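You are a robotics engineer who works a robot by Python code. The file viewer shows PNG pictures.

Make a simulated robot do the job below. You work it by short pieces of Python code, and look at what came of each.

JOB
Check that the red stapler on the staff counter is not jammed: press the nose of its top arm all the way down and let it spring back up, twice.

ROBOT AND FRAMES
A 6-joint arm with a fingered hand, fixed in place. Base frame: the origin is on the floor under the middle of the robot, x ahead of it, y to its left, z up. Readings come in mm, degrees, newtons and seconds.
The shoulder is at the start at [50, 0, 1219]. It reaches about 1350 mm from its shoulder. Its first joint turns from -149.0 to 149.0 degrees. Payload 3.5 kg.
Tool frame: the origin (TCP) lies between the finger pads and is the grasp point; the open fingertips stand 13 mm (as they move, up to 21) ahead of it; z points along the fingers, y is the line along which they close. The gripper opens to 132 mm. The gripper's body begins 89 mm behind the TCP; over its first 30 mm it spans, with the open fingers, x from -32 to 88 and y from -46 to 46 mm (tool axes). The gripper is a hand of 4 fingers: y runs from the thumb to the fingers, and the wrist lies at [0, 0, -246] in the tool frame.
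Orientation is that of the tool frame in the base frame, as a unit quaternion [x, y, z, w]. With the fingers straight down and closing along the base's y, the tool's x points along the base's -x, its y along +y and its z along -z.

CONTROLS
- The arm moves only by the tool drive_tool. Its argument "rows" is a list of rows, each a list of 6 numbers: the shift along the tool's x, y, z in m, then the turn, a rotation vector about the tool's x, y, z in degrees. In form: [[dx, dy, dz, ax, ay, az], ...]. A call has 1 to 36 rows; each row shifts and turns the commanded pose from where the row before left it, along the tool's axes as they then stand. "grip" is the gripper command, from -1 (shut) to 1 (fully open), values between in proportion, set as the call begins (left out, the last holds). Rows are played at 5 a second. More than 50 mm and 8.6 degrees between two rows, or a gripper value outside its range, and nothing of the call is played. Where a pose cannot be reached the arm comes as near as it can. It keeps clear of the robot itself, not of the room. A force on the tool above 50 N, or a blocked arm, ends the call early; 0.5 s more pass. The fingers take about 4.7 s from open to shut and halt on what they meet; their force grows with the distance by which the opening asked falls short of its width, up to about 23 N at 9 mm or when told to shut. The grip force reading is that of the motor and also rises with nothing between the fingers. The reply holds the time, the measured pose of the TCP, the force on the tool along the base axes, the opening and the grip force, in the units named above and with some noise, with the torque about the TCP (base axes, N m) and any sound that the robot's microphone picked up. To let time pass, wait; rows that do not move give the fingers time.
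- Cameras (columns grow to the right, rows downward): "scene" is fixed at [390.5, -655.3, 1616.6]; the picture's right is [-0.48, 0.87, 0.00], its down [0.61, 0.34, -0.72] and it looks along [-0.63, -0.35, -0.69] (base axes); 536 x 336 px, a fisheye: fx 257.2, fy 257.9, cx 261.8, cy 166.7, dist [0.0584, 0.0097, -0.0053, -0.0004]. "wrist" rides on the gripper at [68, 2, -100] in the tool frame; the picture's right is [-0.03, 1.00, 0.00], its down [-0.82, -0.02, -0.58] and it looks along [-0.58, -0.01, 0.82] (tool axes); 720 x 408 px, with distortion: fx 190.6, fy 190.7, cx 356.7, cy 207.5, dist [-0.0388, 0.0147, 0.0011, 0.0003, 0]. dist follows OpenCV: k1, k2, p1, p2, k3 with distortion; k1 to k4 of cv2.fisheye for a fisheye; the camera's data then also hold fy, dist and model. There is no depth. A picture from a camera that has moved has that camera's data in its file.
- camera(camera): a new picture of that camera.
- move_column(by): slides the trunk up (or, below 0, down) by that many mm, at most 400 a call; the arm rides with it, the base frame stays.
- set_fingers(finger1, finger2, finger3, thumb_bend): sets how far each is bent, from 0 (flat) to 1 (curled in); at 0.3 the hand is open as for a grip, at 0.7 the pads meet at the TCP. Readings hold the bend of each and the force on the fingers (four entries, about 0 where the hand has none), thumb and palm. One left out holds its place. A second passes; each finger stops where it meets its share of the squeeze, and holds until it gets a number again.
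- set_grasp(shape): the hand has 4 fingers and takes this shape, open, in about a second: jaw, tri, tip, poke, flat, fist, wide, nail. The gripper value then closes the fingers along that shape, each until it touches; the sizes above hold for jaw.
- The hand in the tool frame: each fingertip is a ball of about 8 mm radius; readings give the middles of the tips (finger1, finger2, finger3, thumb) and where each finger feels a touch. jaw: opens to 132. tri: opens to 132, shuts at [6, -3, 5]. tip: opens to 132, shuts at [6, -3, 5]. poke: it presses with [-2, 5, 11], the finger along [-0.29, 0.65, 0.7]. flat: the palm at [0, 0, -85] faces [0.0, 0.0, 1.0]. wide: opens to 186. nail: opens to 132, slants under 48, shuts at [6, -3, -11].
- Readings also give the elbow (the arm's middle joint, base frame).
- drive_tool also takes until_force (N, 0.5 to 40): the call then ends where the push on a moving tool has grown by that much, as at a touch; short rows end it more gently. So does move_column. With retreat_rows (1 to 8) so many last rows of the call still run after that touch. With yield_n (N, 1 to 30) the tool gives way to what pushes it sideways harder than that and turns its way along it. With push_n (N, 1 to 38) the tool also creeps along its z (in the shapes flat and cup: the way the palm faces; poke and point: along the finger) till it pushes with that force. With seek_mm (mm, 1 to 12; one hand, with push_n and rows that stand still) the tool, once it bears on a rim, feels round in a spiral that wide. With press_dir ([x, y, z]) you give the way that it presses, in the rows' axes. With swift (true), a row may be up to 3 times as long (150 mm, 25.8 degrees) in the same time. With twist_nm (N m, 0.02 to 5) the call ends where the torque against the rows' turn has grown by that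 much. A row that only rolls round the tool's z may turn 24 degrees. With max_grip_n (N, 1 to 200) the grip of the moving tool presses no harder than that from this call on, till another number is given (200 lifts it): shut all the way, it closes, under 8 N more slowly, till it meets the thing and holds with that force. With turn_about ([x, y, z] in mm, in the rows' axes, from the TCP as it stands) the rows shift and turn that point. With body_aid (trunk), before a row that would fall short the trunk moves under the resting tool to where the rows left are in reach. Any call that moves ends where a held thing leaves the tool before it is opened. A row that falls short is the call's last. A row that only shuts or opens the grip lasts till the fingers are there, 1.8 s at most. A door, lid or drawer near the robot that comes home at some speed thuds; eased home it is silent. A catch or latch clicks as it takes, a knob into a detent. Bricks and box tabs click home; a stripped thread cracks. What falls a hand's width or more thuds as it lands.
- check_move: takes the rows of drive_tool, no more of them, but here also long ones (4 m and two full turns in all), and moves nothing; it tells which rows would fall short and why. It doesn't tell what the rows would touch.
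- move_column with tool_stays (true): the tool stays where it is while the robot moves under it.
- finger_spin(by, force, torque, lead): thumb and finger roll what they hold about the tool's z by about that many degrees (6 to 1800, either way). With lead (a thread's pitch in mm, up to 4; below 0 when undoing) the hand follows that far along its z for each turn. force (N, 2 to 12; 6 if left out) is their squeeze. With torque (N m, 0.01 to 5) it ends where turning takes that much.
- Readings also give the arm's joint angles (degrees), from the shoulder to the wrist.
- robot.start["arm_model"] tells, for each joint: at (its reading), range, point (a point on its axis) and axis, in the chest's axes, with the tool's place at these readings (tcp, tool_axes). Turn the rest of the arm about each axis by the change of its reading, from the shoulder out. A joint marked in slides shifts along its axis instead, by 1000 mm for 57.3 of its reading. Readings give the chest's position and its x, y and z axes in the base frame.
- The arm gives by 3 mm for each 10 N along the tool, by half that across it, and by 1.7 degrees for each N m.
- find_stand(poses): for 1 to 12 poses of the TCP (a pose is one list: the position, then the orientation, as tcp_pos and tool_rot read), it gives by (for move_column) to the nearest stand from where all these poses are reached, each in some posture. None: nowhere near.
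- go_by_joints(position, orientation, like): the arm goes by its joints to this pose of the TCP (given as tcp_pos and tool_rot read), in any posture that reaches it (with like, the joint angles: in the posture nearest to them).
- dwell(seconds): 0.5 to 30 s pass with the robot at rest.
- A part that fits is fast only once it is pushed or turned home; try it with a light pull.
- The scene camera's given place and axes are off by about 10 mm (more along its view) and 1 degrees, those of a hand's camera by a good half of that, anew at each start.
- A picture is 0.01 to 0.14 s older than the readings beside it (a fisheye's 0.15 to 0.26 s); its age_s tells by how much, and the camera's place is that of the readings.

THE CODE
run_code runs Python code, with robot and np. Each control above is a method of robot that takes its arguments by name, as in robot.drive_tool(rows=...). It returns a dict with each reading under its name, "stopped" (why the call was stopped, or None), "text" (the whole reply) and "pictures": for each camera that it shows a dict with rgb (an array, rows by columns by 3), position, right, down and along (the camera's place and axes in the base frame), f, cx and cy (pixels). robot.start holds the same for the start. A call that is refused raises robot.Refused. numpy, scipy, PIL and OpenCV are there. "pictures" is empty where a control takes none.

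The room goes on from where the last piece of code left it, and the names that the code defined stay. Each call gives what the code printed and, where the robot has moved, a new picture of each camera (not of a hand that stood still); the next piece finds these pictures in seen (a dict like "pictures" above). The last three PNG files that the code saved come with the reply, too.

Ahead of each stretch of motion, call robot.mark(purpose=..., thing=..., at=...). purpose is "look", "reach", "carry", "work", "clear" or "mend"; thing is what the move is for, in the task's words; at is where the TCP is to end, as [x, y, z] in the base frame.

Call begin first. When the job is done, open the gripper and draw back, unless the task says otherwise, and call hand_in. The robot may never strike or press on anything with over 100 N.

Request:
begin()

```text
The code runs in /workdir/runs/start0.
t: 0.0
tcp_pos: [561.1, -243.5, 973.4]
tool_rot: [0.0, 1.0, 0.001, 0.0]
contact_force: [0.1, -0.1, 0.0]
moment: [-0.03, 0.01, -0.01]
opening: 131.7
grasp_force: 0.0
shape: jaw
bend: [0.3, 0.3, 0.3, 0.3]
finger forces: [0.1, 0.0, 0.0, 0.1, 0.0, 0.0]
fingertips: [[18.0, 74.2, 5.2], [-17.7, 74.0, 5.3], [-18.0, -73.9, 5.2], [18.2, -73.6, 4.3]]
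joint angles: [25.4, 0.0, 2.4, 2.4, 0.0, -90.0, -115.4]
elbow: [469.4, -200.5, 1219.6]
trunk travel left (down, up): [-884.0, 86.0]
chest position: [-0.1, 0.3, 1217.8]
chest axes: [[1.0, 0.0, 0.0], [0.0, 1.0, 0.0], [0.0, 0.0, 1.0]]
at 0 s; pictures: scene, wrist
```

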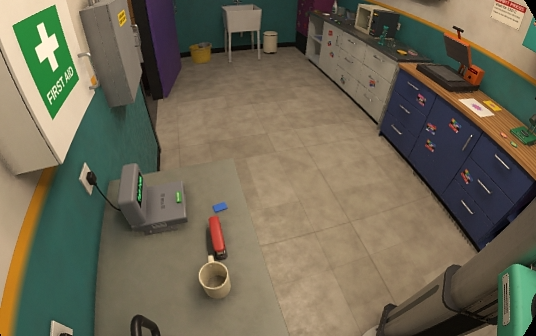

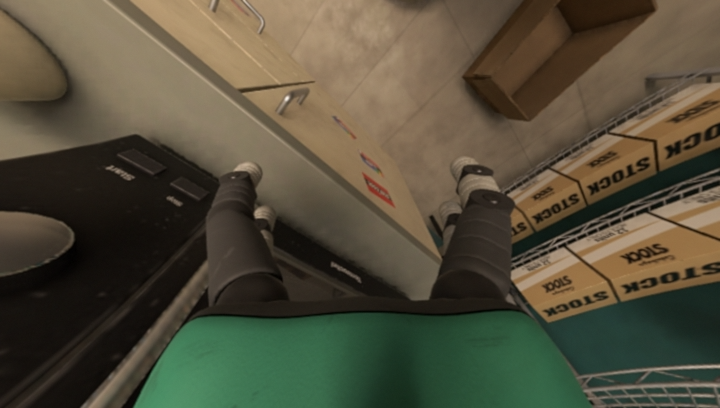

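```python
from PIL import Image
import cv2
s=robot.start
for k,v in s.items():
    if k not in('pictures',): print(k,v)
for c,p in s['pictures'].items():
    print(c,{k:v for k,v in p.items() if k!='rgb'})
im=s['pictures']['scene']['rgb']
Image.fromarray(im).resize((1608,1008),Image.LANCZOS).save('a.png')
Image.fromarray(im[190:310,170:270]).resize((1000,1200),Image.BICUBIC).save('b.png')
```

```text
stopped None
text t: 0.0
tcp_pos: [561.1, -243.5, 973.4]
tool_rot: [0.0, 1.0, 0.001, 0.0]
contact_force: [0.1, -0.1, 0.0]
moment: [-0.03, 0.01, -0.01]
opening: 131.7
grasp_force: 0.0
shape: jaw
bend: [0.3, 0.3, 0.3, 0.3]
finger forces: [0.1, 0.0, 0.0, 0.1, 0.0, 0.0]
fingertips: [[18.0, 74.2, 5.2], [-17.7, 74.0, 5.3], [-18.0, -73.9, 5.2], [18.2, -73.6, 4.3]]
joint angles: [25.4, 0.0, 2.4, 2.4, 0.0, -90.0, -115.4]
elbow: [469.4, -200.5, 1219.6]
trunk travel left (down, up): [-884.0, 86.0]
chest position: [-0.1, 0.3, 1217.8]
chest axes: [[1.0, 0.0, 0.0], [0.0, 1.0, 0.0], [0.0, 0.0, 1.0]]
t 0.0
tcp_pos [561.1, -243.5, 973.4]
tool_rot [0.0, 1.0, 0.001, 0.0]
contact_force [0.1, -0.1, 0.0]
moment [-0.03, 0.01, -0.01]
opening 131.7
grasp_force 0.0
shape jaw
bend [0.3, 0.3, 0.3, 0.3]
finger forces [0.1, 0.0, 0.0, 0.1, 0.0, 0.0]
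fingertips [[18.0, 74.2, 5.2], [-17.7, 74.0, 5.3], [-18.0, -73.9, 5.2], [18.2, -73.6, 4.3]]
joint angles [25.4, 0.0, 2.4, 2.4, 0.0, -90.0, -115.4]
elbow [469.4, -200.5, 1219.6]
trunk travel left (down, up) [-884.0, 86.0]
chest position [-0.1, 0.3, 1217.8]
chest axes [[1.0, 0.0, 0.0], [0.0, 1.0, 0.0], [0.0, 0.0, 1.0]]
arm_model {'at': [25.42, 0.01, 2.44, 2.44, 0.0, -90.0, -115.42], 'range': [[-147.0, 147.0], [0.0, 0.0], [0.0, 18.0], [0.0, 18.0], [-164.0, 164.0], [-115.0, 115.0], [-172.0, 172.0]], 'point': [[50.0, 0.0, -110.0], [50.0, 0.0, 0.0], [413.7, -172.9, 0.0], [470.3, -199.7, 0.0], [470.3, -199.7, 0.0], [560.6, -242.7, 0.0], [560.6, -242.7, -65.0]], 'axis': [[0.0, 0.0, -1.0], [0.0, 0.0, 0.0], [0.9032, -0.4293, 0.0], [0.9032, -0.4293, 0.0], [0.9032, -0.4293, 0.0], [-0.4293, -0.9032, 0.0], [0.0, 0.0, -1.0]], 'slides': [False, False, True, True, False, False, False], 'tcp': [560.6, -242.7, -246.3], 'tool_axes': [[-1.0, 0.0, 0.0], [0.0, 1.0, 0.0], [0.0, 0.0, -1.0]]}
scene {'position': array([ 390.5, -655.3, 1616.6]), 'right': array([-0.4847,  0.8747,  0.    ]), 'down': array([ 0.6051,  0.3353, -0.7221]), 'along': array([-0.6316, -0.35  , -0.6918]), 'f': 257.2, 'cx': 261.8, 'cy': 166.7, 'fy': 257.9, 'dist': array([ 0.0584,  0.0097, -0.0053, -0.0004]), 'model': 'fisheye', 'age_s': 0.221}
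wrist {'position': array([ 493.5, -240.6, 1071.3]), 'right': array([ 2.490e-02,  9.997e-01, -2.000e-04]), 'down': array([ 0.8161, -0.0202,  0.5776]), 'along': array([ 0.5774, -0.0146, -0.8163]), 'f': 190.6, 'cx': 356.7, 'cy': 207.5, 'fy': 190.7, 'dist': array([-0.0388,  0.0147,  0.0011,  0.0003,  0.    ]), 'model': 'radial', 'age_s': 0.03}
at 0 s; pictures: a.png, b.png
```

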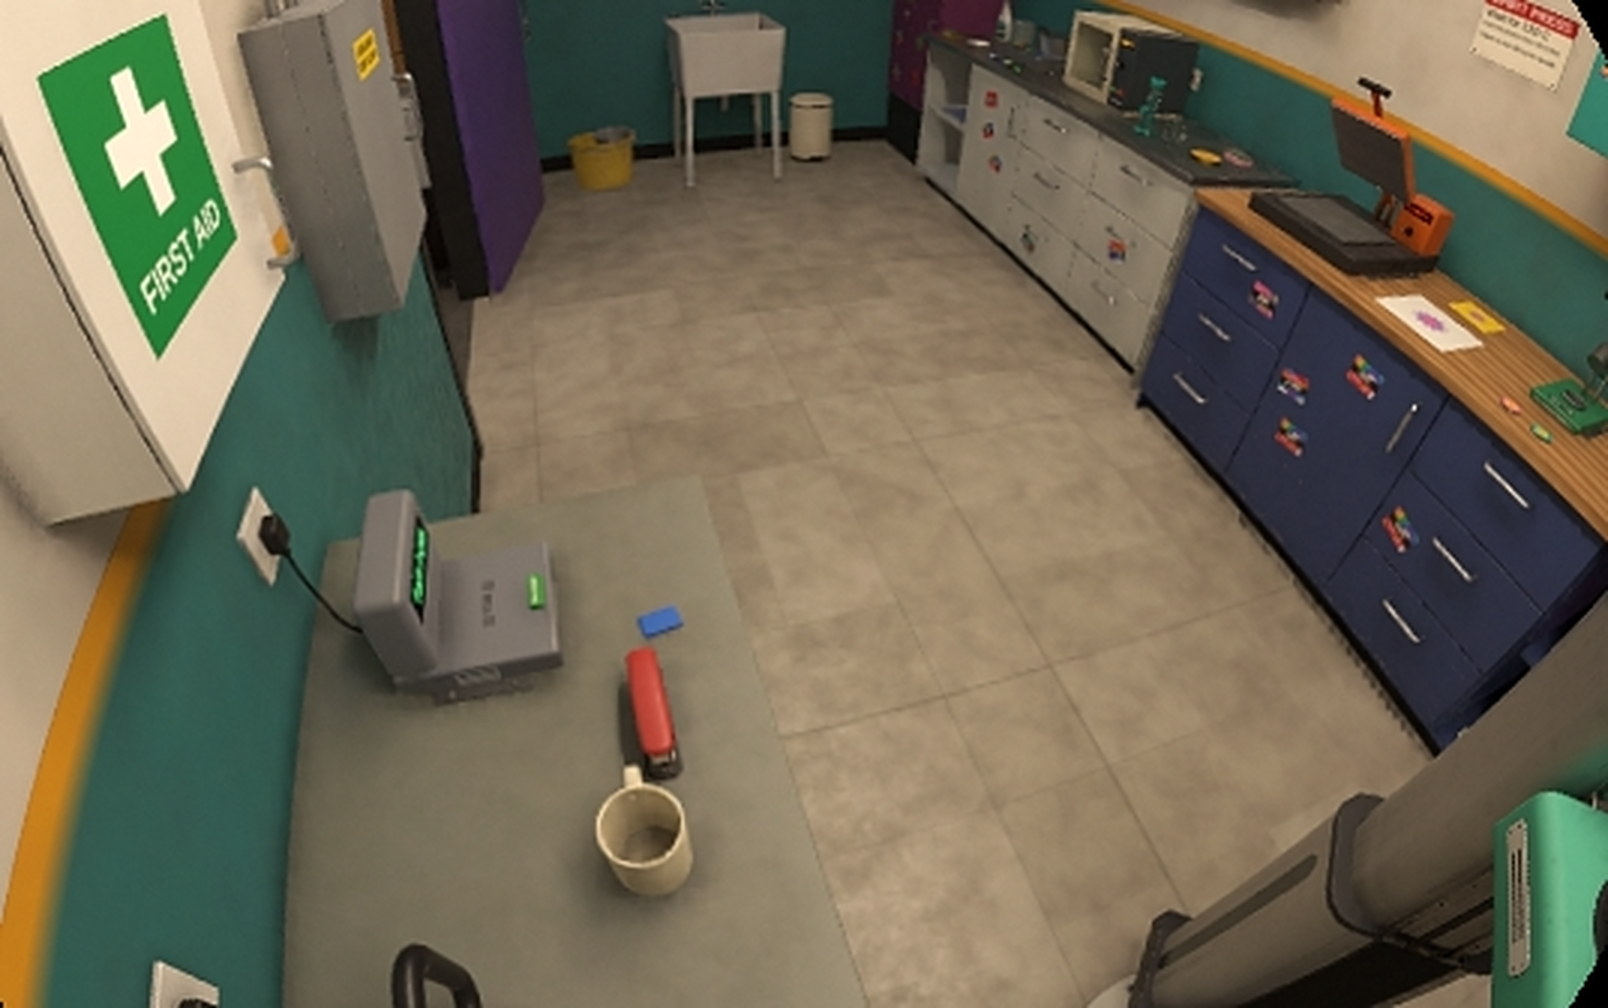

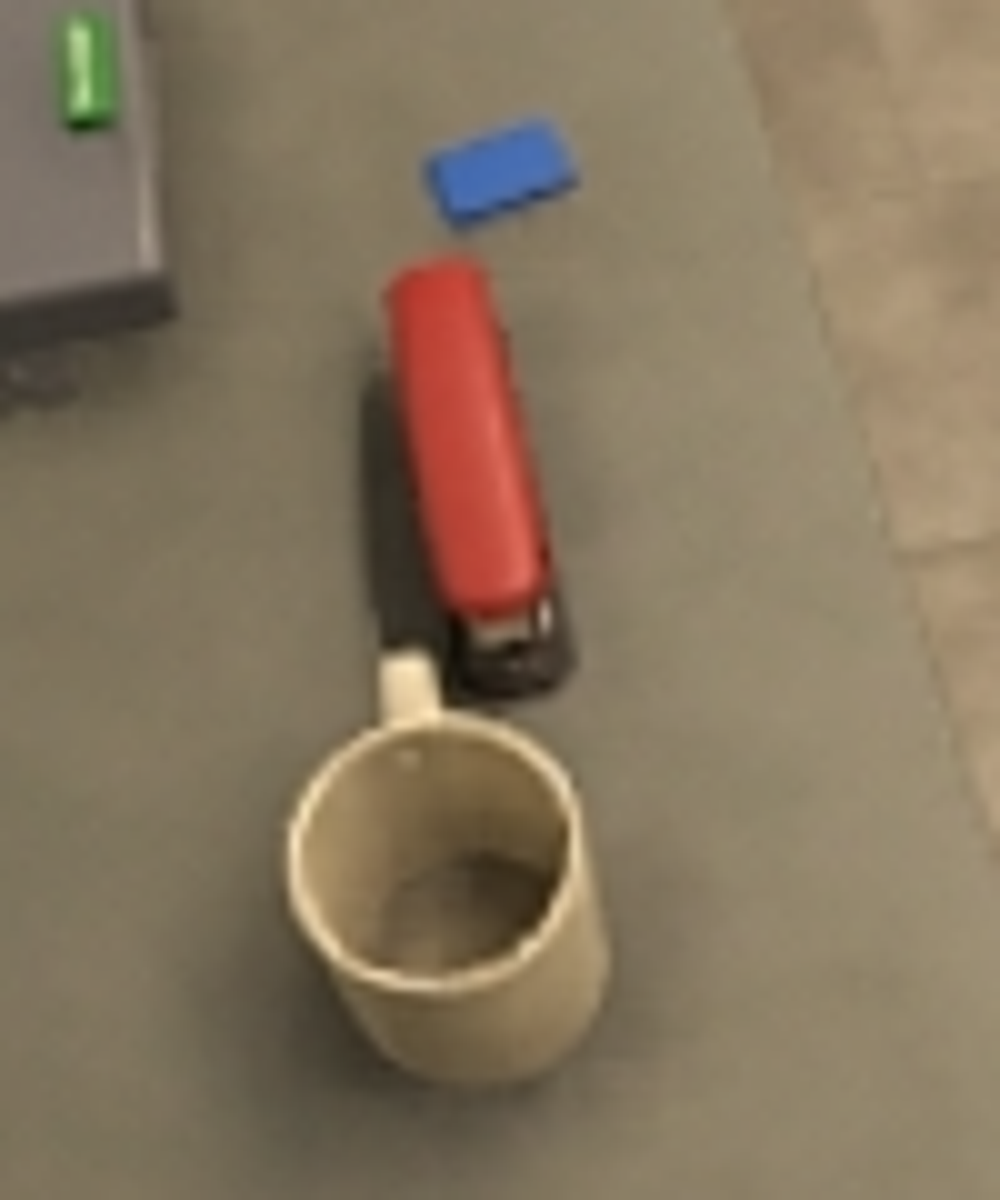

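```python
from scipy.spatial.transform import Rotation as Rot
def Kof(p): return np.array([[p['f'],0,p['cx']],[0,p.get('fy',p['f']),p['cy']],[0,0,1.]])
def Rof(p): return np.array([p['right'],p['down'],p['along']]).T
def ray(p,u,v):
    pt=np.array([[[u,v]]],float)
    if p['model']=='fisheye': n=cv2.fisheye.undistortPoints(pt,Kof(p),np.array(p['dist']))[0,0]
    else: n=cv2.undistortPointsIter(pt,Kof(p),np.array(p['dist']),None,None,(3,100,1e-9))[0,0]
    d=Rof(p)@np.array([n[0],n[1],1]); return d/np.linalg.norm(d)
def atz(p,u,v,z):
    d=ray(p,u,v); o=np.array(p['position']); return o+d*(z-o[2])/d[2]
def proj(p,X):
    X=np.atleast_2d(np.array(X,float)); c=(X-np.array(p['position']))@Rof(p)
    if p['model']=='fisheye': r=cv2.fisheye.projectPoints(c[None],np.zeros(3),np.zeros(3),Kof(p),np.array(p['dist']))[0]
    else: r=cv2.projectPoints(c,np.zeros(3),np.zeros(3),Kof(p),np.array(p['dist']))[0]
    return r.reshape(-1,2)
np.set_printoptions(precision=1,suppress=True)
S0=s['pictures']['scene'];W0=s['pictures']['wrist']
ims=[robot.camera(camera='scene')['pictures']['scene']['rgb'].astype(float) for i in range(6)]
Sav=np.mean(ims,0).astype(np.uint8)
ims=[robot.camera(camera='wrist')['pictures']['wrist']['rgb'].astype(float) for i in range(4)]
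Wav=np.mean(ims,0)
Image.fromarray((255*(Wav/255)**0.7).astype(np.uint8)).resize((1800,1020),Image.LANCZOS).save('a.png')
Image.fromarray((255*(Sav[205:275,190:245]/255)**0.7).astype(np.uint8)).resize((880,1120),Image.LANCZOS).save('b.png')
for z in (650,700,750,800,850,900):
    print(z,'scene edge',atz(S0,233.3,158.5,z),atz(S0,260,245,z),atz(S0,288.5,333,z),'wrist edge',atz(W0,130,0,z),atz(W0,240,92,z),atz(W0,400,230,z))
    print('   stapler',atz(S0,213.5,217,z+55),atz(S0,221,258,z),'mug',atz(S0,213,275,z+95),'back',atz(S0,109,181,z),atz(S0,94,333,z))
```

```text
650 scene edge [ -472.4 -1317.3   650. ] [ -73.  -920.8  650. ] [ 195.2 -656.9  650. ] wrist edge [ 392.9 -585.7  650. ] [ 513.3 -466.1  650. ] [ 876.2 -122.   650. ]
   stapler [  -65.8 -1147.2   705. ] [   59.8 -1029.4   650. ] mug [ 163.5 -979.2  745. ] back [   29.3 -1844.3   650. ] [  607.  -1259.8   650. ]
700 scene edge [ -427.8 -1283.    700. ] [ -49.1 -907.1  700. ] [ 205.3 -656.8  700. ] wrist edge [ 404.8 -544.8  700. ] [ 510.9 -439.3  700. ] [ 830.8 -136.1  700. ]
   stapler [  -40.8 -1120.3   755. ] [   76.9 -1010.    700. ] mug [ 176.5 -960.6  795. ] back [   48.  -1782.8   700. ] [  595.8 -1228.5   700. ]
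750 scene edge [ -383.1 -1248.8   750. ] [ -25.1 -893.4  750. ] [ 215.4 -656.7  750. ] wrist edge [ 416.8 -503.8  750. ] [ 508.6 -412.6  750. ] [ 785.3 -150.2  750. ]
   stapler [  -15.8 -1093.3   805. ] [  94.  -990.7  750. ] mug [ 189.5 -942.   845. ] back [   66.7 -1721.3   750. ] [  584.6 -1197.3   750. ]
800 scene edge [ -338.5 -1214.5   800. ] [  -1.1 -879.6  800. ] [ 225.5 -656.7  800. ] wrist edge [ 428.7 -462.9  800. ] [ 506.2 -385.8  800. ] [ 739.9 -164.2  800. ]
   stapler [    9.2 -1066.3   855. ] [ 111.1 -971.3  800. ] mug [ 202.6 -923.4  895. ] back [   85.3 -1659.8   800. ] [  573.4 -1166.    800. ]
850 scene edge [ -293.8 -1180.3   850. ] [  22.9 -865.9  850. ] [ 235.6 -656.6  850. ] wrist edge [ 440.6 -421.9  850. ] [ 503.9 -359.1  850. ] [ 694.5 -178.3  850. ]
   stapler [   34.3 -1039.3   905. ] [ 128.2 -952.   850. ] mug [ 215.6 -904.8  945. ] back [  104.  -1598.3   850. ] [  562.2 -1134.7   850. ]
900 scene edge [ -249.2 -1146.    900. ] [  46.8 -852.2  900. ] [ 245.7 -656.5  900. ] wrist edge [ 452.6 -380.9  900. ] [ 501.5 -332.3  900. ] [ 649.1 -192.4  900. ]
   stapler [   59.3 -1012.3   955. ] [ 145.3 -932.6  900. ] mug [ 228.6 -886.3  995. ] back [  122.7 -1536.8   900. ] [  551.  -1103.4   900. ]
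at 0 s; pictures: a.png, b.png
```

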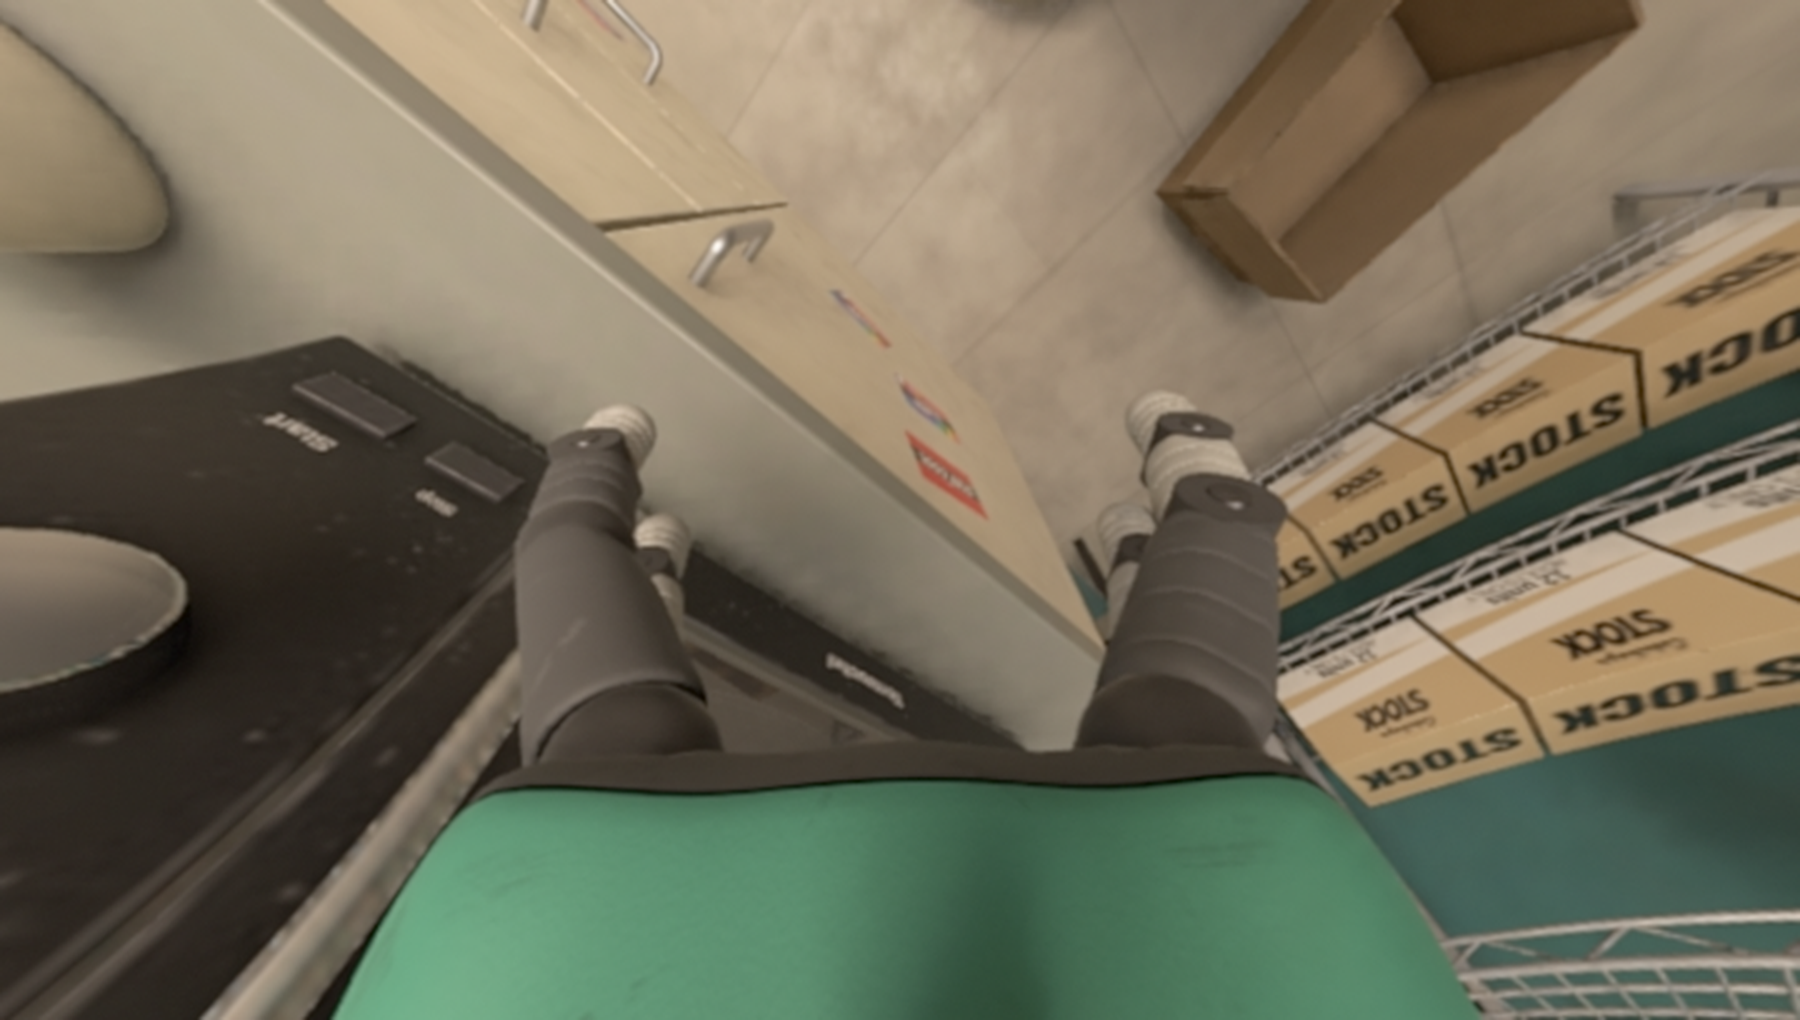

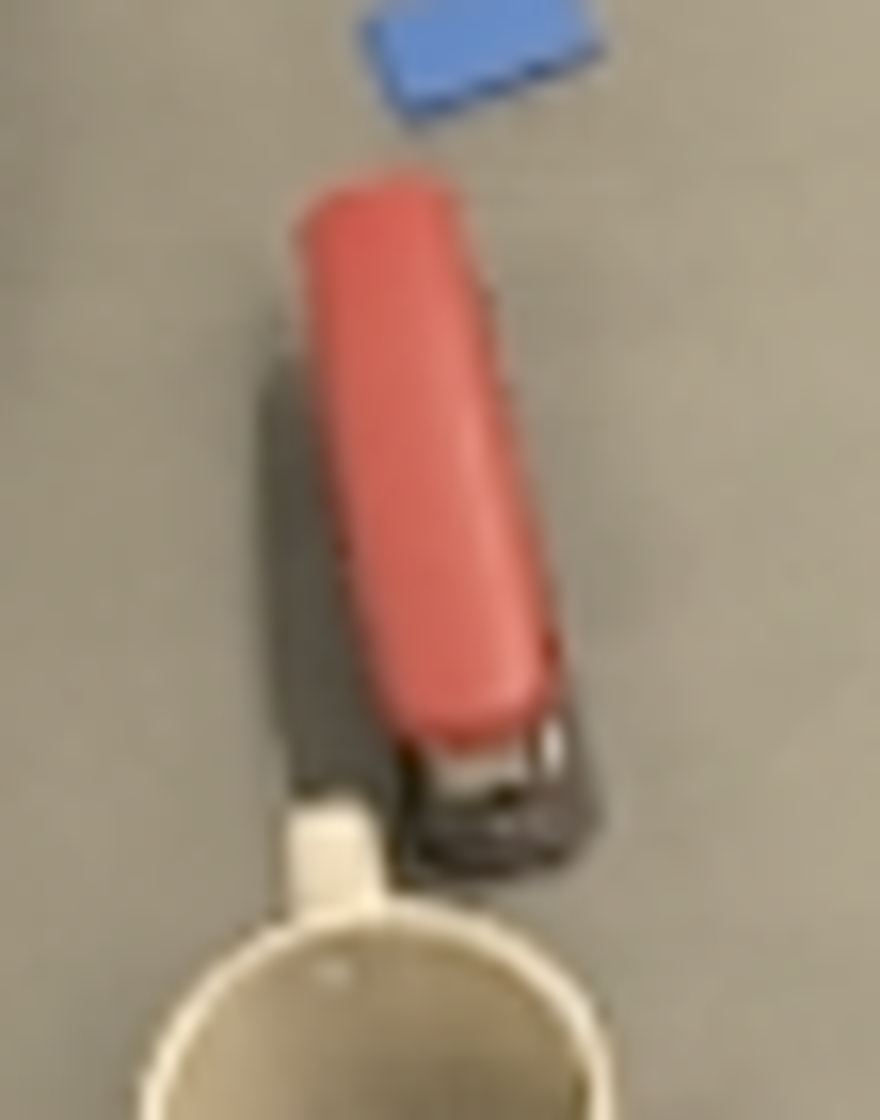

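```python
def uv(P): return np.array([(P[0]+P[1])/2**.5,(P[0]-P[1])/2**.5,P[2]])
for z in (820,840,850,860,880):
    print(z,'scene',[uv(atz(S0,*q,z))[:2] for q in((233.3,158.5),(260,245),(288.5,333))],'wrist',[uv(atz(W0,*q,z))[:2] for q in((105,0),(280,140),(400,240))])
z=850
for n,q in dict(beige=(66,85),beige2=(55,100),beige3=(0,10),mach=(155,139),mach2=(215,178),mach3=(405,297)).items(): print(n,atz(W0,*q,z),uv(atz(W0,*q,z)))
for n,q,h in [('mugtop',(213.3,274.5),95),('mugbase',(217.5,298),0),('handle',(143,318),200),('handle',(143,318),100),('st far',(213.3,216.5),55),('st near red',(219.3,250),50),('st base',(221.3,259.5),0),('blue',(220,207),3),('dev',(187,221),20)]:
    P=atz(S0,*q,z+h);print(n,P,uv(P))
```

```text
820 scene [array([-1075.8,   622.4]), array([-612.1,  624.1]), array([-302. ,  626.6])] wrist [array([-23.7, 638. ]), array([154.6, 638.8]), array([409.6, 646.1])]
840 scene [array([-1053.5,   625.3]), array([-601.4,  627. ]), array([-299.1,  629.5])] wrist [array([ -7.6, 628.5]), array([156.5, 629.2]), array([391.2, 636. ])]
850 scene [array([-1042.4,   626.8]), array([-596.1,  628.4]), array([-297.7,  630.9])] wrist [array([  0.5, 623.8]), array([157.5, 624.5]), array([382. , 630.9])]
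860 scene [array([-1031.2,   628.3]), array([-590.8,  629.9]), array([-296.2,  632.3])] wrist [array([  8.6, 619.1]), array([158.5, 619.7]), array([372.9, 625.8])]
880 scene [array([-1008.9,   631.2]), array([-580.1,  632.8]), array([-293.3,  635.1])] wrist [array([ 24.7, 609.6]), array([160.4, 610.2]), array([354.5, 615.7])]
beige [ 496.  -524.6  850. ] [-20.2 721.7 850. ]
beige2 [ 508.6 -546.7  850. ] [-26.9 746.2 850. ]
beige3 [ 452.3 -520.2  850. ] [-48.  687.7 850. ]
mach [ 546.7 -475.8  850. ] [ 50.2 723.  850. ]
mach2 [ 598.2 -428.1  850. ] [120.3 725.7 850. ]
mach3 [ 888.8 -146.3  850. ] [525.  731.9 850. ]
mugtop [ 213.9 -905.   945. ] [-488.7  791.2  945. ]
mugbase [ 245.6 -885.9  850. ] [-452.7  800.1  850. ]
handle [ 415.6 -938.  1050. ] [-369.4  957.1 1050. ]
handle [ 420.  -987.9  950. ] [-401.6  995.6  950. ]
st far [   32.9 -1041.1   905. ] [-712.9  759.5  905. ]
st near red [ 125.2 -952.7  900. ] [-585.2  762.2  900. ]
st base [ 132.2 -948.1  850. ] [-576.9  763.9  850. ]
blue [  -41.2 -1073.    853. ] [-787.9  729.6  853. ]
dev [   79.9 -1130.4   870. ] [-742.8  855.8  870. ]
at 0 s; pictures: none, as the robot has not moved
```

```python
def xy(a,b,z): return np.array([(a+b)/2**.5,(a-b)/2**.5,z])
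robot.mark(purpose='reach',thing='red stapler',at=xy(-640,715,1010).round().tolist())
r=robot.set_grasp(shape='poke');print(r['text'])
```

```text
t: 1.6
tcp_pos: [561.0, -243.5, 973.4]
tool_rot: [0.0, 1.0, 0.001, 0.0]
contact_force: [-0.1, -0.3, 1.0]
moment: [-0.03, -0.04, -0.05]
opening: 0.0
grasp_force: 0.1
shape: poke
bend: [0.79, 0.8, 0.8, 0.32]
finger forces: [0.0, 0.1, 0.1, 0.0, 0.0, 0.0]
fingertips: [[17.7, 12.1, -29.7], [-17.7, 9.8, -31.1], [-17.5, -10.0, -30.9], [0.9, 0.0, 4.9]]
joint angles: [25.4, 0.0, 2.4, 2.4, 0.0, -90.0, -115.4]
elbow: [469.4, -200.5, 1219.6]
trunk travel left (down, up): [-884.0, 86.0]
chest position: [-0.1, 0.3, 1217.8]
chest axes: [[1.0, 0.0, 0.0], [0.0, 1.0, 0.0], [0.0, 0.0, 1.0]]
at 2 s; pictures: scene, wrist
```

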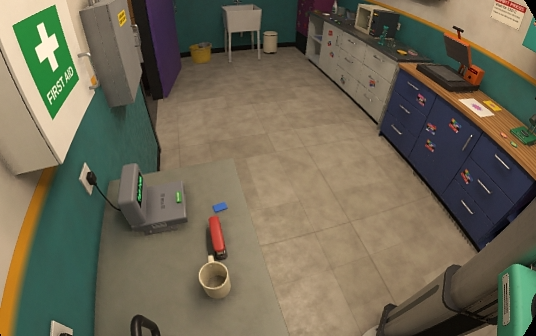

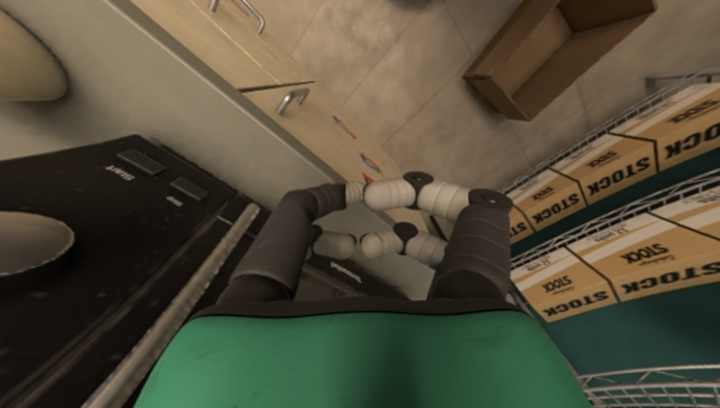

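```python
from scipy.interpolate import CubicSpline
from scipy.spatial.transform import Slerp
def mkrows(P0,R0,Ps,Rs):
    rows=[];P=np.array(P0,float);R=R0
    for p,q in zip(Ps,Rs):
        rows.append(list(R.inv().apply(p-P)/1000)+list((R.inv()*q).as_rotvec(degrees=True)));P=p;R=q
    return [[float(x) for x in w] for w in rows]
def ease(n,k=3):
    w=np.array([min(1,(i+1)/(k+1),(n-i)/(k+1)) for i in range(n)]);return np.cumsum(w)/w.sum()
P0=np.array(r['tcp_pos']);R0=Rot.from_quat(r['tool_rot'])
h=2**-.5
R1=Rot.from_matrix(np.array([[-h,h,0],[h,h,0],[0,0,-1]]).T)
way=np.array([P0,xy(-60,590,1025),xy(-330,645,1040),xy(-585,738,1012)])
d=np.r_[0,np.cumsum(np.linalg.norm(np.diff(way,axis=0),axis=1))]
cs=CubicSpline(d/d[-1],way);t=np.clip(ease(22),0,1)
Ps=cs(t);Rs=Slerp([0,1],Rot.concatenate([R0,R1]))(t)
rows=mkrows(P0,R0,Ps,Rs)
print(max(np.linalg.norm(w[:3]) for w in rows))
c=robot.check_move(rows=rows);print(c['text'])
```

```text
0.044297304397055745
would fall short: row 1, 2, 3, 4, 5, 6, 7, 8, 9, 10, 11, 12, 14, 17, 18, 19, 20, 21, 22 (row 1: the arm can't take that pose from this posture; short by 6.0 mm and 0.0 degrees; no clear posture reaches the last pose from here; with body_aid the robot looks for a place from which the rows are in reach)
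fingertips at the last pose, as now bent (base frame): [[103.0, -913.0, 1043.0], [127.0, -940.0, 1044.0], [113.0, -954.0, 1044.0], [107.0, -934.0, 1008.0]]
at 2 s; pictures: scene, wrist
```

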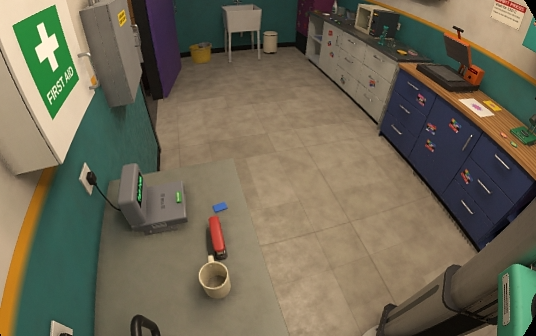

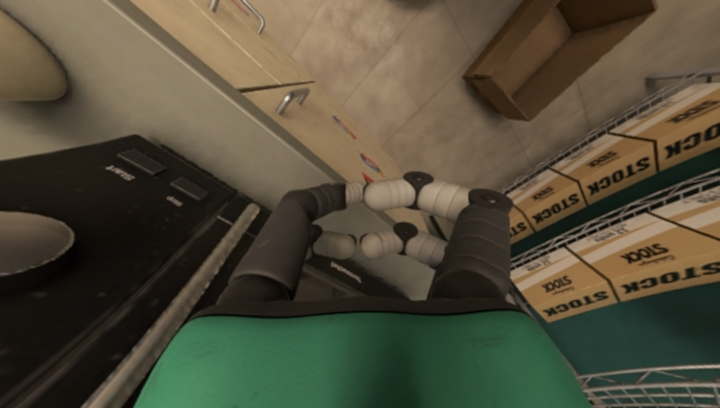

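```python
def chk(Ps,Rs):
    c=robot.check_move(rows=mkrows(P0,R0,Ps,Rs));print(c['text'].replace('\n',' | '));return c
for dv in ([0,0,0],[0,0,3],[0,0,10],[0,0,40],[0,0,70],[0,0,-10],[0,0,-40],[0,0,-100],[-10,0,0],[0,-10,0],[0,-100,0],[-450,-690,0]):
    print(dv);c=chk([P0+dv],[R0])
print(c.keys())
print(robot.find_stand(poses=[list(way[-1])+list(R1.as_quat())])['text'])
print(robot.find_stand(poses=[list(xy(-700,760,z))+list(R1.as_quat()) for z in (930,880)])['text'])
print(robot.find_stand(poses=[list(xy(-700,760,z))+list(R1.as_quat()) for z in (1010,880)])['text'])
print(np.array(rows[:3])*1000)
```

```text
[0, 0, 0]
every row is in reach | fingertips at the last pose, as now bent (base frame): [[543.0, -231.0, 1003.0], [579.0, -233.0, 1004.0], [579.0, -253.0, 1004.0], [560.0, -243.0, 968.0]]
[0, 0, 3]
would fall short: row 1 (row 1: the arm can't take that pose from this posture; short by 3.0 mm and 0.0 degrees; no clear posture reaches the last pose from here; with body_aid the robot looks for a place from which the rows are in reach) | fingertips at the last pose, as now bent (base frame): [[543.0, -231.0, 1006.0], [579.0, -233.0, 1007.0], [579.0, -253.0, 1007.0], [560.0, -243.0, 971.0]]
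[0, 0, 10]
would fall short: row 1 (row 1: the arm can't take that pose from this posture; short by 10.0 mm and 0.0 degrees; no clear posture reaches the last pose from here; with body_aid the robot looks for a place from which the rows are in reach) | fingertips at the last pose, as now bent (base frame): [[543.0, -231.0, 1013.0], [579.0, -233.0, 1014.0], [579.0, -253.0, 1014.0], [560.0, -243.0, 978.0]]
[0, 0, 40]
would fall short: row 1 (row 1: the arm can't take that pose from this posture; short by 41.0 mm and 0.0 degrees; no clear posture reaches the last pose from here; with body_aid the robot looks for a place from which the rows are in reach) | fingertips at the last pose, as now bent (base frame): [[543.0, -231.0, 1043.0], [579.0, -233.0, 1044.0], [579.0, -253.0, 1044.0], [560.0, -243.0, 1008.0]]
[0, 0, 70]
would fall short: row 1 (row 1: the arm can't take that pose from this posture; short by 71.0 mm and 0.0 degrees; no clear posture reaches the last pose from here; with body_aid the robot looks for a place from which the rows are in reach) | fingertips at the last pose, as now bent (base frame): [[543.0, -231.0, 1073.0], [579.0, -233.0, 1074.0], [579.0, -253.0, 1074.0], [560.0, -243.0, 1038.0]]
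[0, 0, -10]
would fall short: row 1 (row 1: the arm can't take that pose from this posture; short by 10.0 mm and 0.0 degrees; no clear posture reaches the last pose from here; with body_aid the robot looks for a place from which the rows are in reach) | fingertips at the last pose, as now bent (base frame): [[543.0, -231.0, 993.0], [579.0, -233.0, 994.0], [579.0, -253.0, 994.0], [560.0, -243.0, 958.0]]
[0, 0, -40]
would fall short: row 1 (row 1: the arm can't take that pose from this posture; short by 39.0 mm and 0.0 degrees; no clear posture reaches the last pose from here; with body_aid the robot looks for a place from which the rows are in reach) | fingertips at the last pose, as now bent (base frame): [[543.0, -231.0, 963.0], [579.0, -233.0, 964.0], [579.0, -253.0, 964.0], [560.0, -243.0, 928.0]]
[0, 0, -100]
would fall short: row 1 (row 1: the arm can't take that pose from this posture; short by 99.0 mm and 0.0 degrees; the last pose is in reach with the trunk moved by -100.0 mm; with body_aid the robot looks for a place from which the rows are in reach) | fingertips at the last pose, as now bent (base frame): [[543.0, -231.0, 903.0], [579.0, -233.0, 904.0], [579.0, -253.0, 904.0], [560.0, -243.0, 868.0]]
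[-10, 0, 0]
every row is in reach | fingertips at the last pose, as now bent (base frame): [[533.0, -231.0, 1003.0], [569.0, -233.0, 1004.0], [569.0, -253.0, 1004.0], [550.0, -243.0, 968.0]]
[0, -10, 0]
every row is in reach | fingertips at the last pose, as now bent (base frame): [[543.0, -241.0, 1003.0], [579.0, -243.0, 1004.0], [579.0, -263.0, 1004.0], [560.0, -253.0, 968.0]]
[0, -100, 0]
every row is in reach | fingertips at the last pose, as now bent (base frame): [[543.0, -331.0, 1003.0], [579.0, -333.0, 1004.0], [579.0, -353.0, 1004.0], [560.0, -343.0, 968.0]]
[-450, -690, 0]
would fall short: row 1 (row 1: the arm can't take that pose from this posture; short by 192.0 mm and 0.0 degrees; no clear posture reaches the last pose from here; with body_aid the robot looks for a place from which the rows are in reach) | fingertips at the last pose, as now bent (base frame): [[93.0, -921.0, 1004.0], [129.0, -923.0, 1005.0], [129.0, -943.0, 1005.0], [110.0, -933.0, 969.0]]
dict_keys(['stopped', 'text', 'would fall short', 'fingertips at the last pose, as now bent (base frame)', 'pictures'])
by: None
by: None
by: None
[[   7.4   -7.7   -2.5    1.4   -0.6  592.1]
 [  14.6  -15.7   -4.9    2.9   -1.2 1184.2]
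 [  21.3  -24.3   -7.1    4.3   -1.8 1776.3]]
at 2 s; pictures: scene, wrist
```

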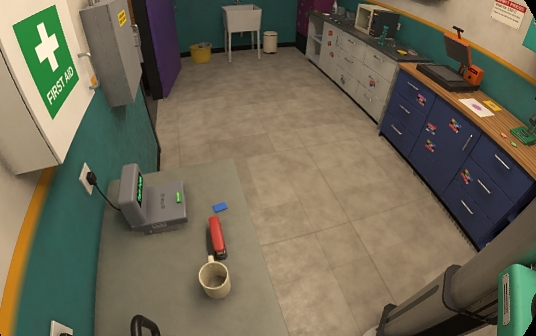

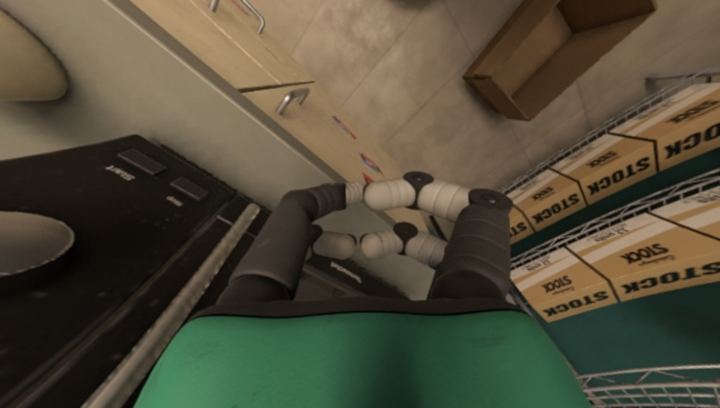

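```python
Z=P0[2]
def Rdown(az):
    c,s_=np.cos(np.radians(az)),np.sin(np.radians(az));x=np.array([c,s_,0]);z=np.array([0,0,-1.]);return Rot.from_matrix(np.array([x,np.cross(z,x),z]).T)
R1=Rot.from_euler('z',-21,degrees=True)*R0
way=np.array([P0,xy(-60,575,Z),xy(-330,615,Z),xy(-540,680,Z)])
d=np.r_[0,np.cumsum(np.linalg.norm(np.diff(way,axis=0),axis=1))]
cs=CubicSpline(d/d[-1],way);t=np.clip(ease(21),0,1)
R0=Rdown(180);R1=Rdown(159)
Ps=cs(t);Rs=Slerp([0,1],Rot.concatenate([R0,R1]))(t)
c=chk(Ps,Rs)
c=chk(list(Ps)+list(np.linspace(Ps[-1],xy(-705,760,Z),6)[1:]),list(Rs)+[R1]*5)
Wp=seen['wrist']
def camat(P,R):
    D=R*R0.inv();q=dict(Wp);q['position']=P+D.apply(Wp['position']-P0)
    for k in('right','down','along'):q[k]=D.apply(Wp[k])
    return q
def box(im,p,a0,a1,b0,b1,z0,z1,col,sc=1):
    V=[xy(a,b,z) for a in(a0,a1) for b in(b0,b1) for z in(z0,z1)];U=(proj(p,V)+.5)*sc-.5
    for i in range(8):
        for m in(1,2,4):
            if not i&m: cv2.line(im,tuple(U[i].round().astype(int).tolist()),tuple(U[i|m].round().astype(int).tolist()),col,1)
out=[]
for (a,b,az) in((-480,660,163),(-540,680,159),(-600,710,159),(-700,760,159)):
    im=Wp['rgb'].copy();box(im,camat(xy(a,b,Z),Rdown(az)),-715,-580,745,779,845,900,(255,0,0));out.append(im)
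Image.fromarray(np.vstack([np.hstack(out[:2]),np.hstack(out[2:])])).save('a.png')
```

```text
would fall short: row 14 (row 14: the arm can't take that pose from this posture; short by 11.0 mm and 0.0 degrees; another posture of the arm reaches the last pose; with body_aid the robot looks for a place from which the rows are in reach) | fingertips at the last pose, as now bent (base frame): [[86.0, -844.0, 1003.0], [119.0, -859.0, 1004.0], [112.0, -878.0, 1004.0], [98.0, -861.0, 968.0]]
would fall short: row 14 (row 14: the arm can't take that pose from this posture; short by 11.0 mm and 0.0 degrees; another posture of the arm reaches the last pose; with body_aid the robot looks for a place from which the rows are in reach) | fingertips at the last pose, as now bent (base frame): [[26.0, -1018.0, 1003.0], [59.0, -1032.0, 1004.0], [51.0, -1051.0, 1004.0], [37.0, -1035.0, 968.0]]
at 2 s; pictures: scene, wrist, a.png
```

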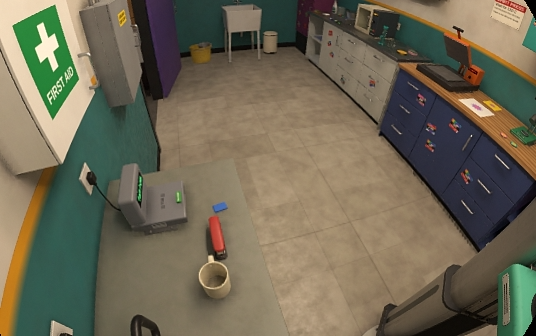

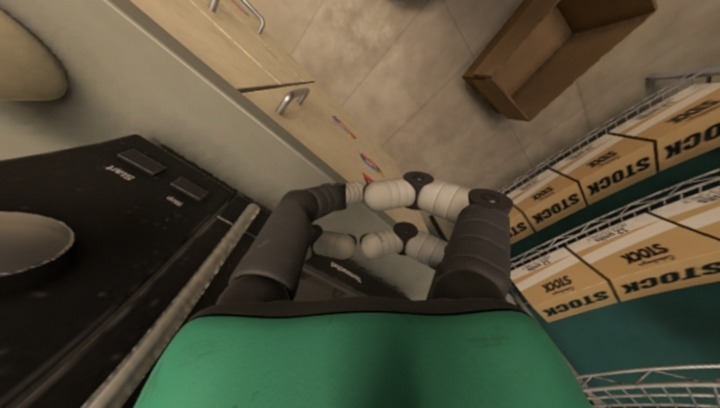

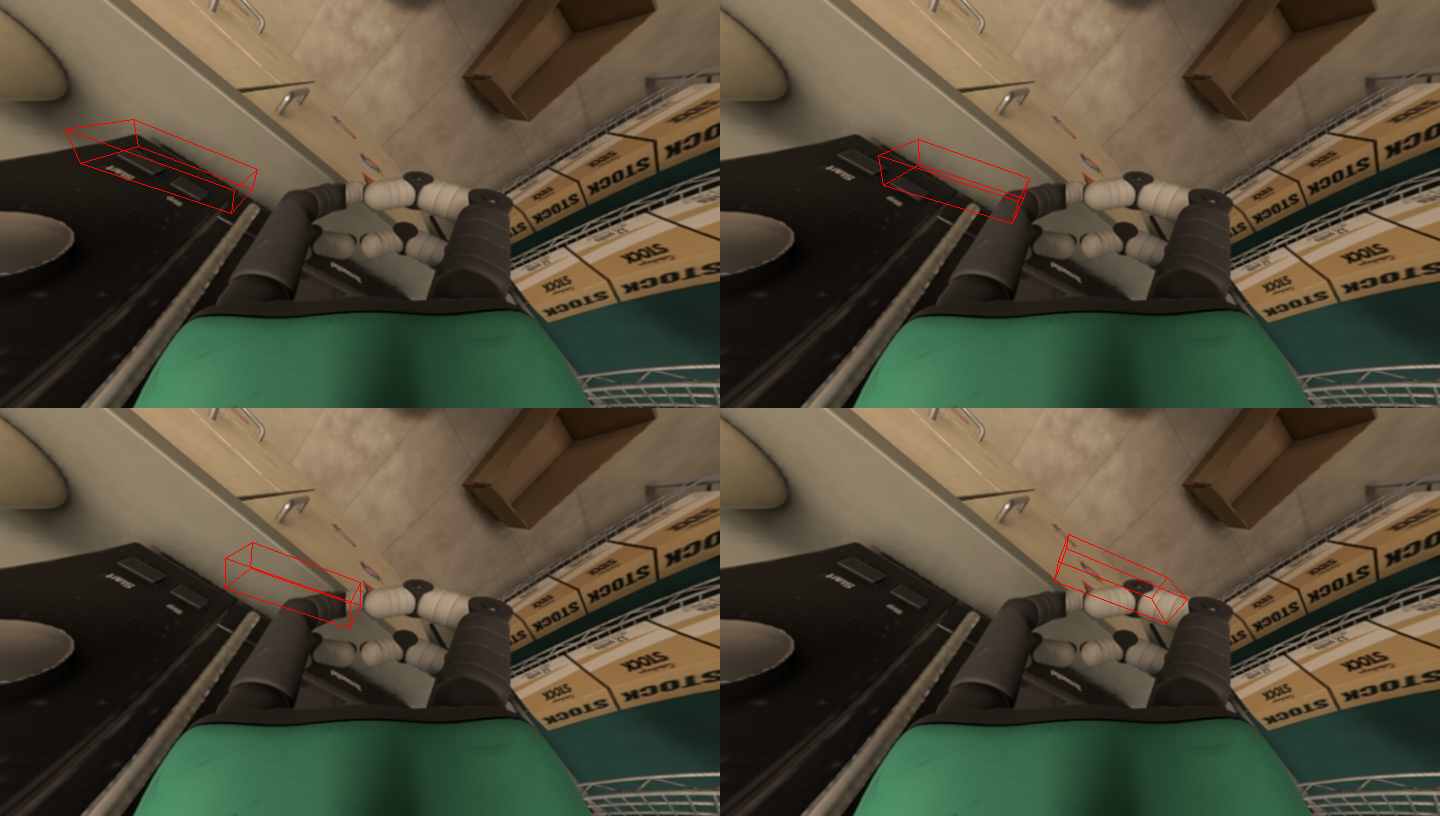

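```python
print(Ps[12:15],[np.hypot(p[0]-50,p[1]) for p in Ps[12:15]])
def chk2(Ps,Rs):
    c=robot.check_move(rows=mkrows(P0,R0,Ps,Rs));return c['text'].split('\n')[0][:150]
way=np.array([P0,xy(-60,575,Z),xy(-310,612,Z),xy(-515,675,Z)])
d=np.r_[0,np.cumsum(np.linalg.norm(np.diff(way,axis=0),axis=1))]
cs=CubicSpline(d/d[-1],way)
for n in (19,20,21,24,30):
  for az in (159,150):
    t=np.clip(ease(n),0,1)
    print(n,az,chk2(cs(t),Slerp([0,1],Rot.concatenate([R0,Rdown(az)]))(t)))
```

```text
[[ 234.8 -617.3  973.4]
 [ 211.  -653.3  973.4]
 [ 188.2 -689.9  973.4]] [np.float64(644.3611942181408), np.float64(672.8354196568242), np.float64(703.6063276527822)]
19 159 would fall short: row 14 (row 14: the arm can't take that pose from this posture; short by 12.0 mm and 0.0 degrees; another posture of the arm reaches
19 150 would fall short: row 14 (row 14: the arm can't take that pose from this posture; short by 12.0 mm and 0.0 degrees; another posture of the arm reaches
20 159 would fall short: row 14 (row 14: the arm can't take that pose from this posture; short by 11.0 mm and 0.0 degrees; another posture of the arm reaches
20 150 would fall short: row 14 (row 14: the arm can't take that pose from this posture; short by 11.0 mm and 0.0 degrees; another posture of the arm reaches
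21 159 would fall short: row 14 (row 14: the arm can't take that pose from this posture; short by 10.0 mm and 0.0 degrees; another posture of the arm reaches
21 150 would fall short: row 14 (row 14: the arm can't take that pose from this posture; short by 10.0 mm and 0.0 degrees; another posture of the arm reaches
24 159 would fall short: row 16, 20 (row 16: the arm can't take that pose from this posture; short by 25.0 mm and 1.0 degrees; another posture of the arm rea
24 150 would fall short: row 16, 20 (row 16: the arm can't take that pose from this posture; short by 25.0 mm and 1.0 degrees; another posture of the arm rea
30 159 would fall short: row 16 (row 16: the arm can't take that pose from this posture; short by 20.0 mm and 1.0 degrees; another posture of the arm reaches
30 150 would fall short: row 16 (row 16: the arm can't take that pose from this posture; short by 20.0 mm and 1.0 degrees; another posture of the arm reaches
at 2 s; pictures: scene, wrist
```

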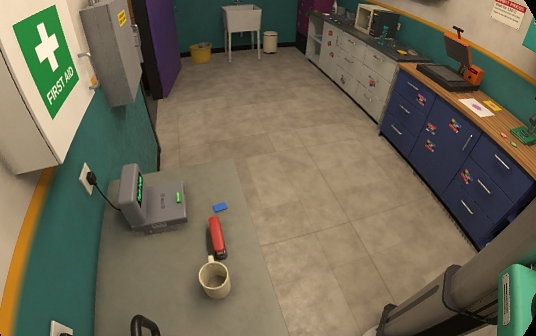

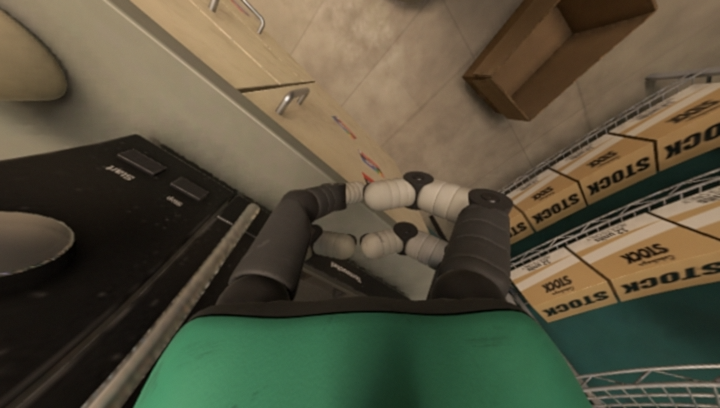

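```python
print(robot.check_move(rows=[[0]*6]*30)['text'].split('\n')[0])
for n in (18,19,22,23,26,28,33,36):
    t=np.clip(ease(n,2),0,1)
    tx=chk2(cs(t),Slerp([0,1],Rot.concatenate([R0,Rdown(159)]))(t));print(n,tx[:120])
t=np.clip(ease(20),0,1);Ps=cs(t);Rs=Slerp([0,1],Rot.concatenate([R0,R1]))(t)
for k in (12,13,14,15): print(k,chk2(Ps[:k],Rs[:k]))
for k in (10,12,13,14,15,19): print('single',k,chk2(Ps[k:k+1],Rs[k:k+1]))
print('line',chk2([P0+(way[-1]-P0)*u for u in t],Rs))
```

```text
every row is in reach
18 would fall short: row 14 (row 14: the arm can't take that pose from this posture; short by 12.0 mm and 0.0 degrees; anot
19 would fall short: row 14 (row 14: the arm can't take that pose from this posture; short by 11.0 mm and 0.0 degrees; anot
22 would fall short: row 16, 20 (row 16: the arm can't take that pose from this posture; short by 30.0 mm and 1.0 degrees; 
23 would fall short: row 16, 20 (row 16: the arm can't take that pose from this posture; short by 25.0 mm and 1.0 degrees; 
26 would fall short: row 16 (row 16: the arm can't take that pose from this posture; short by 22.0 mm and 1.0 degrees; anot
28 would fall short: row 16 (row 16: the arm can't take that pose from this posture; short by 21.0 mm and 1.0 degrees; anot
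33 would fall short: row 16 (row 16: the arm can't take that pose from this posture; short by 13.0 mm and 0.0 degrees; anot
36 would fall short: row 16, 33 (row 16: the arm can't take that pose from this posture; short by 12.0 mm and 0.0 degrees; 
12 every row is in reach
13 every row is in reach
14 would fall short: row 14 (row 14: the arm can't take that pose from this posture; short by 11.0 mm and 0.0 degrees; another posture of the arm reaches
15 would fall short: row 14 (row 14: the arm can't take that pose from this posture; short by 11.0 mm and 0.0 degrees; another posture of the arm reaches
single 10 every row is in reach
single 12 every row is in reach
single 13 every row is in reach
single 14 every row is in reach
single 15 every row is in reach
single 19 would fall short: row 1 (row 1: the arm can't take that pose from this posture; short by 74.0 mm and 2.0 degrees; another posture of the arm reaches t
line would fall short: row 14 (row 14: the arm can't take that pose from this posture; short by 11.0 mm and 0.0 degrees; another posture of the arm reaches
at 2 s; pictures: scene, wrist
```

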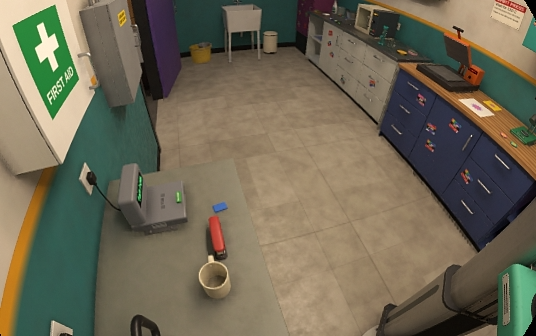

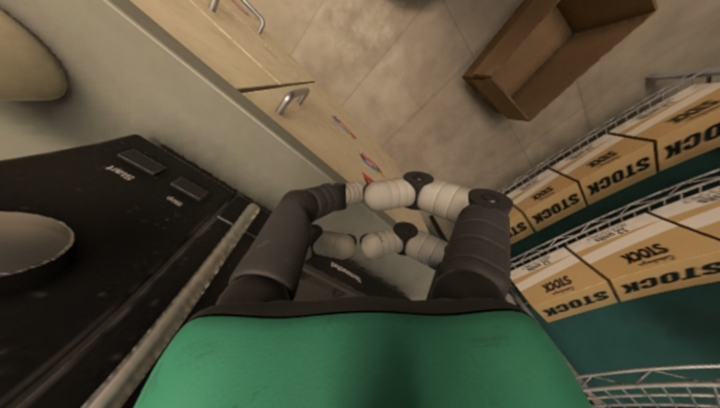

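```python
robot.mark(purpose='reach',thing='red stapler',at=way[-1].round().tolist())
r=robot.drive_tool(rows=mkrows(P0,R0,Ps,Rs));print(r['text'],way[-1])
```

```text
t: 3.5
tcp_pos: [403.9, -397.7, 972.8]
tool_rot: [0.054, 0.999, 0.003, 0.002]
contact_force: [0.7, 1.3, 0.5]
moment: [-0.01, 0.02, 0.01]
opening: 0.0
grasp_force: 0.1
shape: poke
bend: [0.8, 0.8, 0.8, 0.31]
finger forces: [0.1, 0.1, 0.1, 0.1, 0.1, 0.0]
fingertips: [[18.3, 10.8, -33.0], [-18.0, 10.6, -33.3], [-18.7, -11.3, -32.4], [0.4, 0.1, 6.5]]
joint angles: [48.5, 0.0, 1.5, 1.5, 0.4, -90.0, -132.3]
elbow: [337.9, -325.1, 1216.7]
out of reach, approached as far as the arm can: row 7 (row 7: the arm can't take that pose from this posture; short by 22.0 mm and 1.0 degrees)
joints allow a turn about the tool's z of: [300.0, -40.0]
trunk travel left (down, up): [-884.0, 86.0]
chest position: [0.0, 0.5, 1217.8]
chest axes: [[1.0, -0.0001, -0.0001], [0.0001, 1.0, -0.0001], [0.0001, 0.0001, 1.0]] [ 113.1 -841.5  973.4]
at 3 s; pictures: scene, wrist
```

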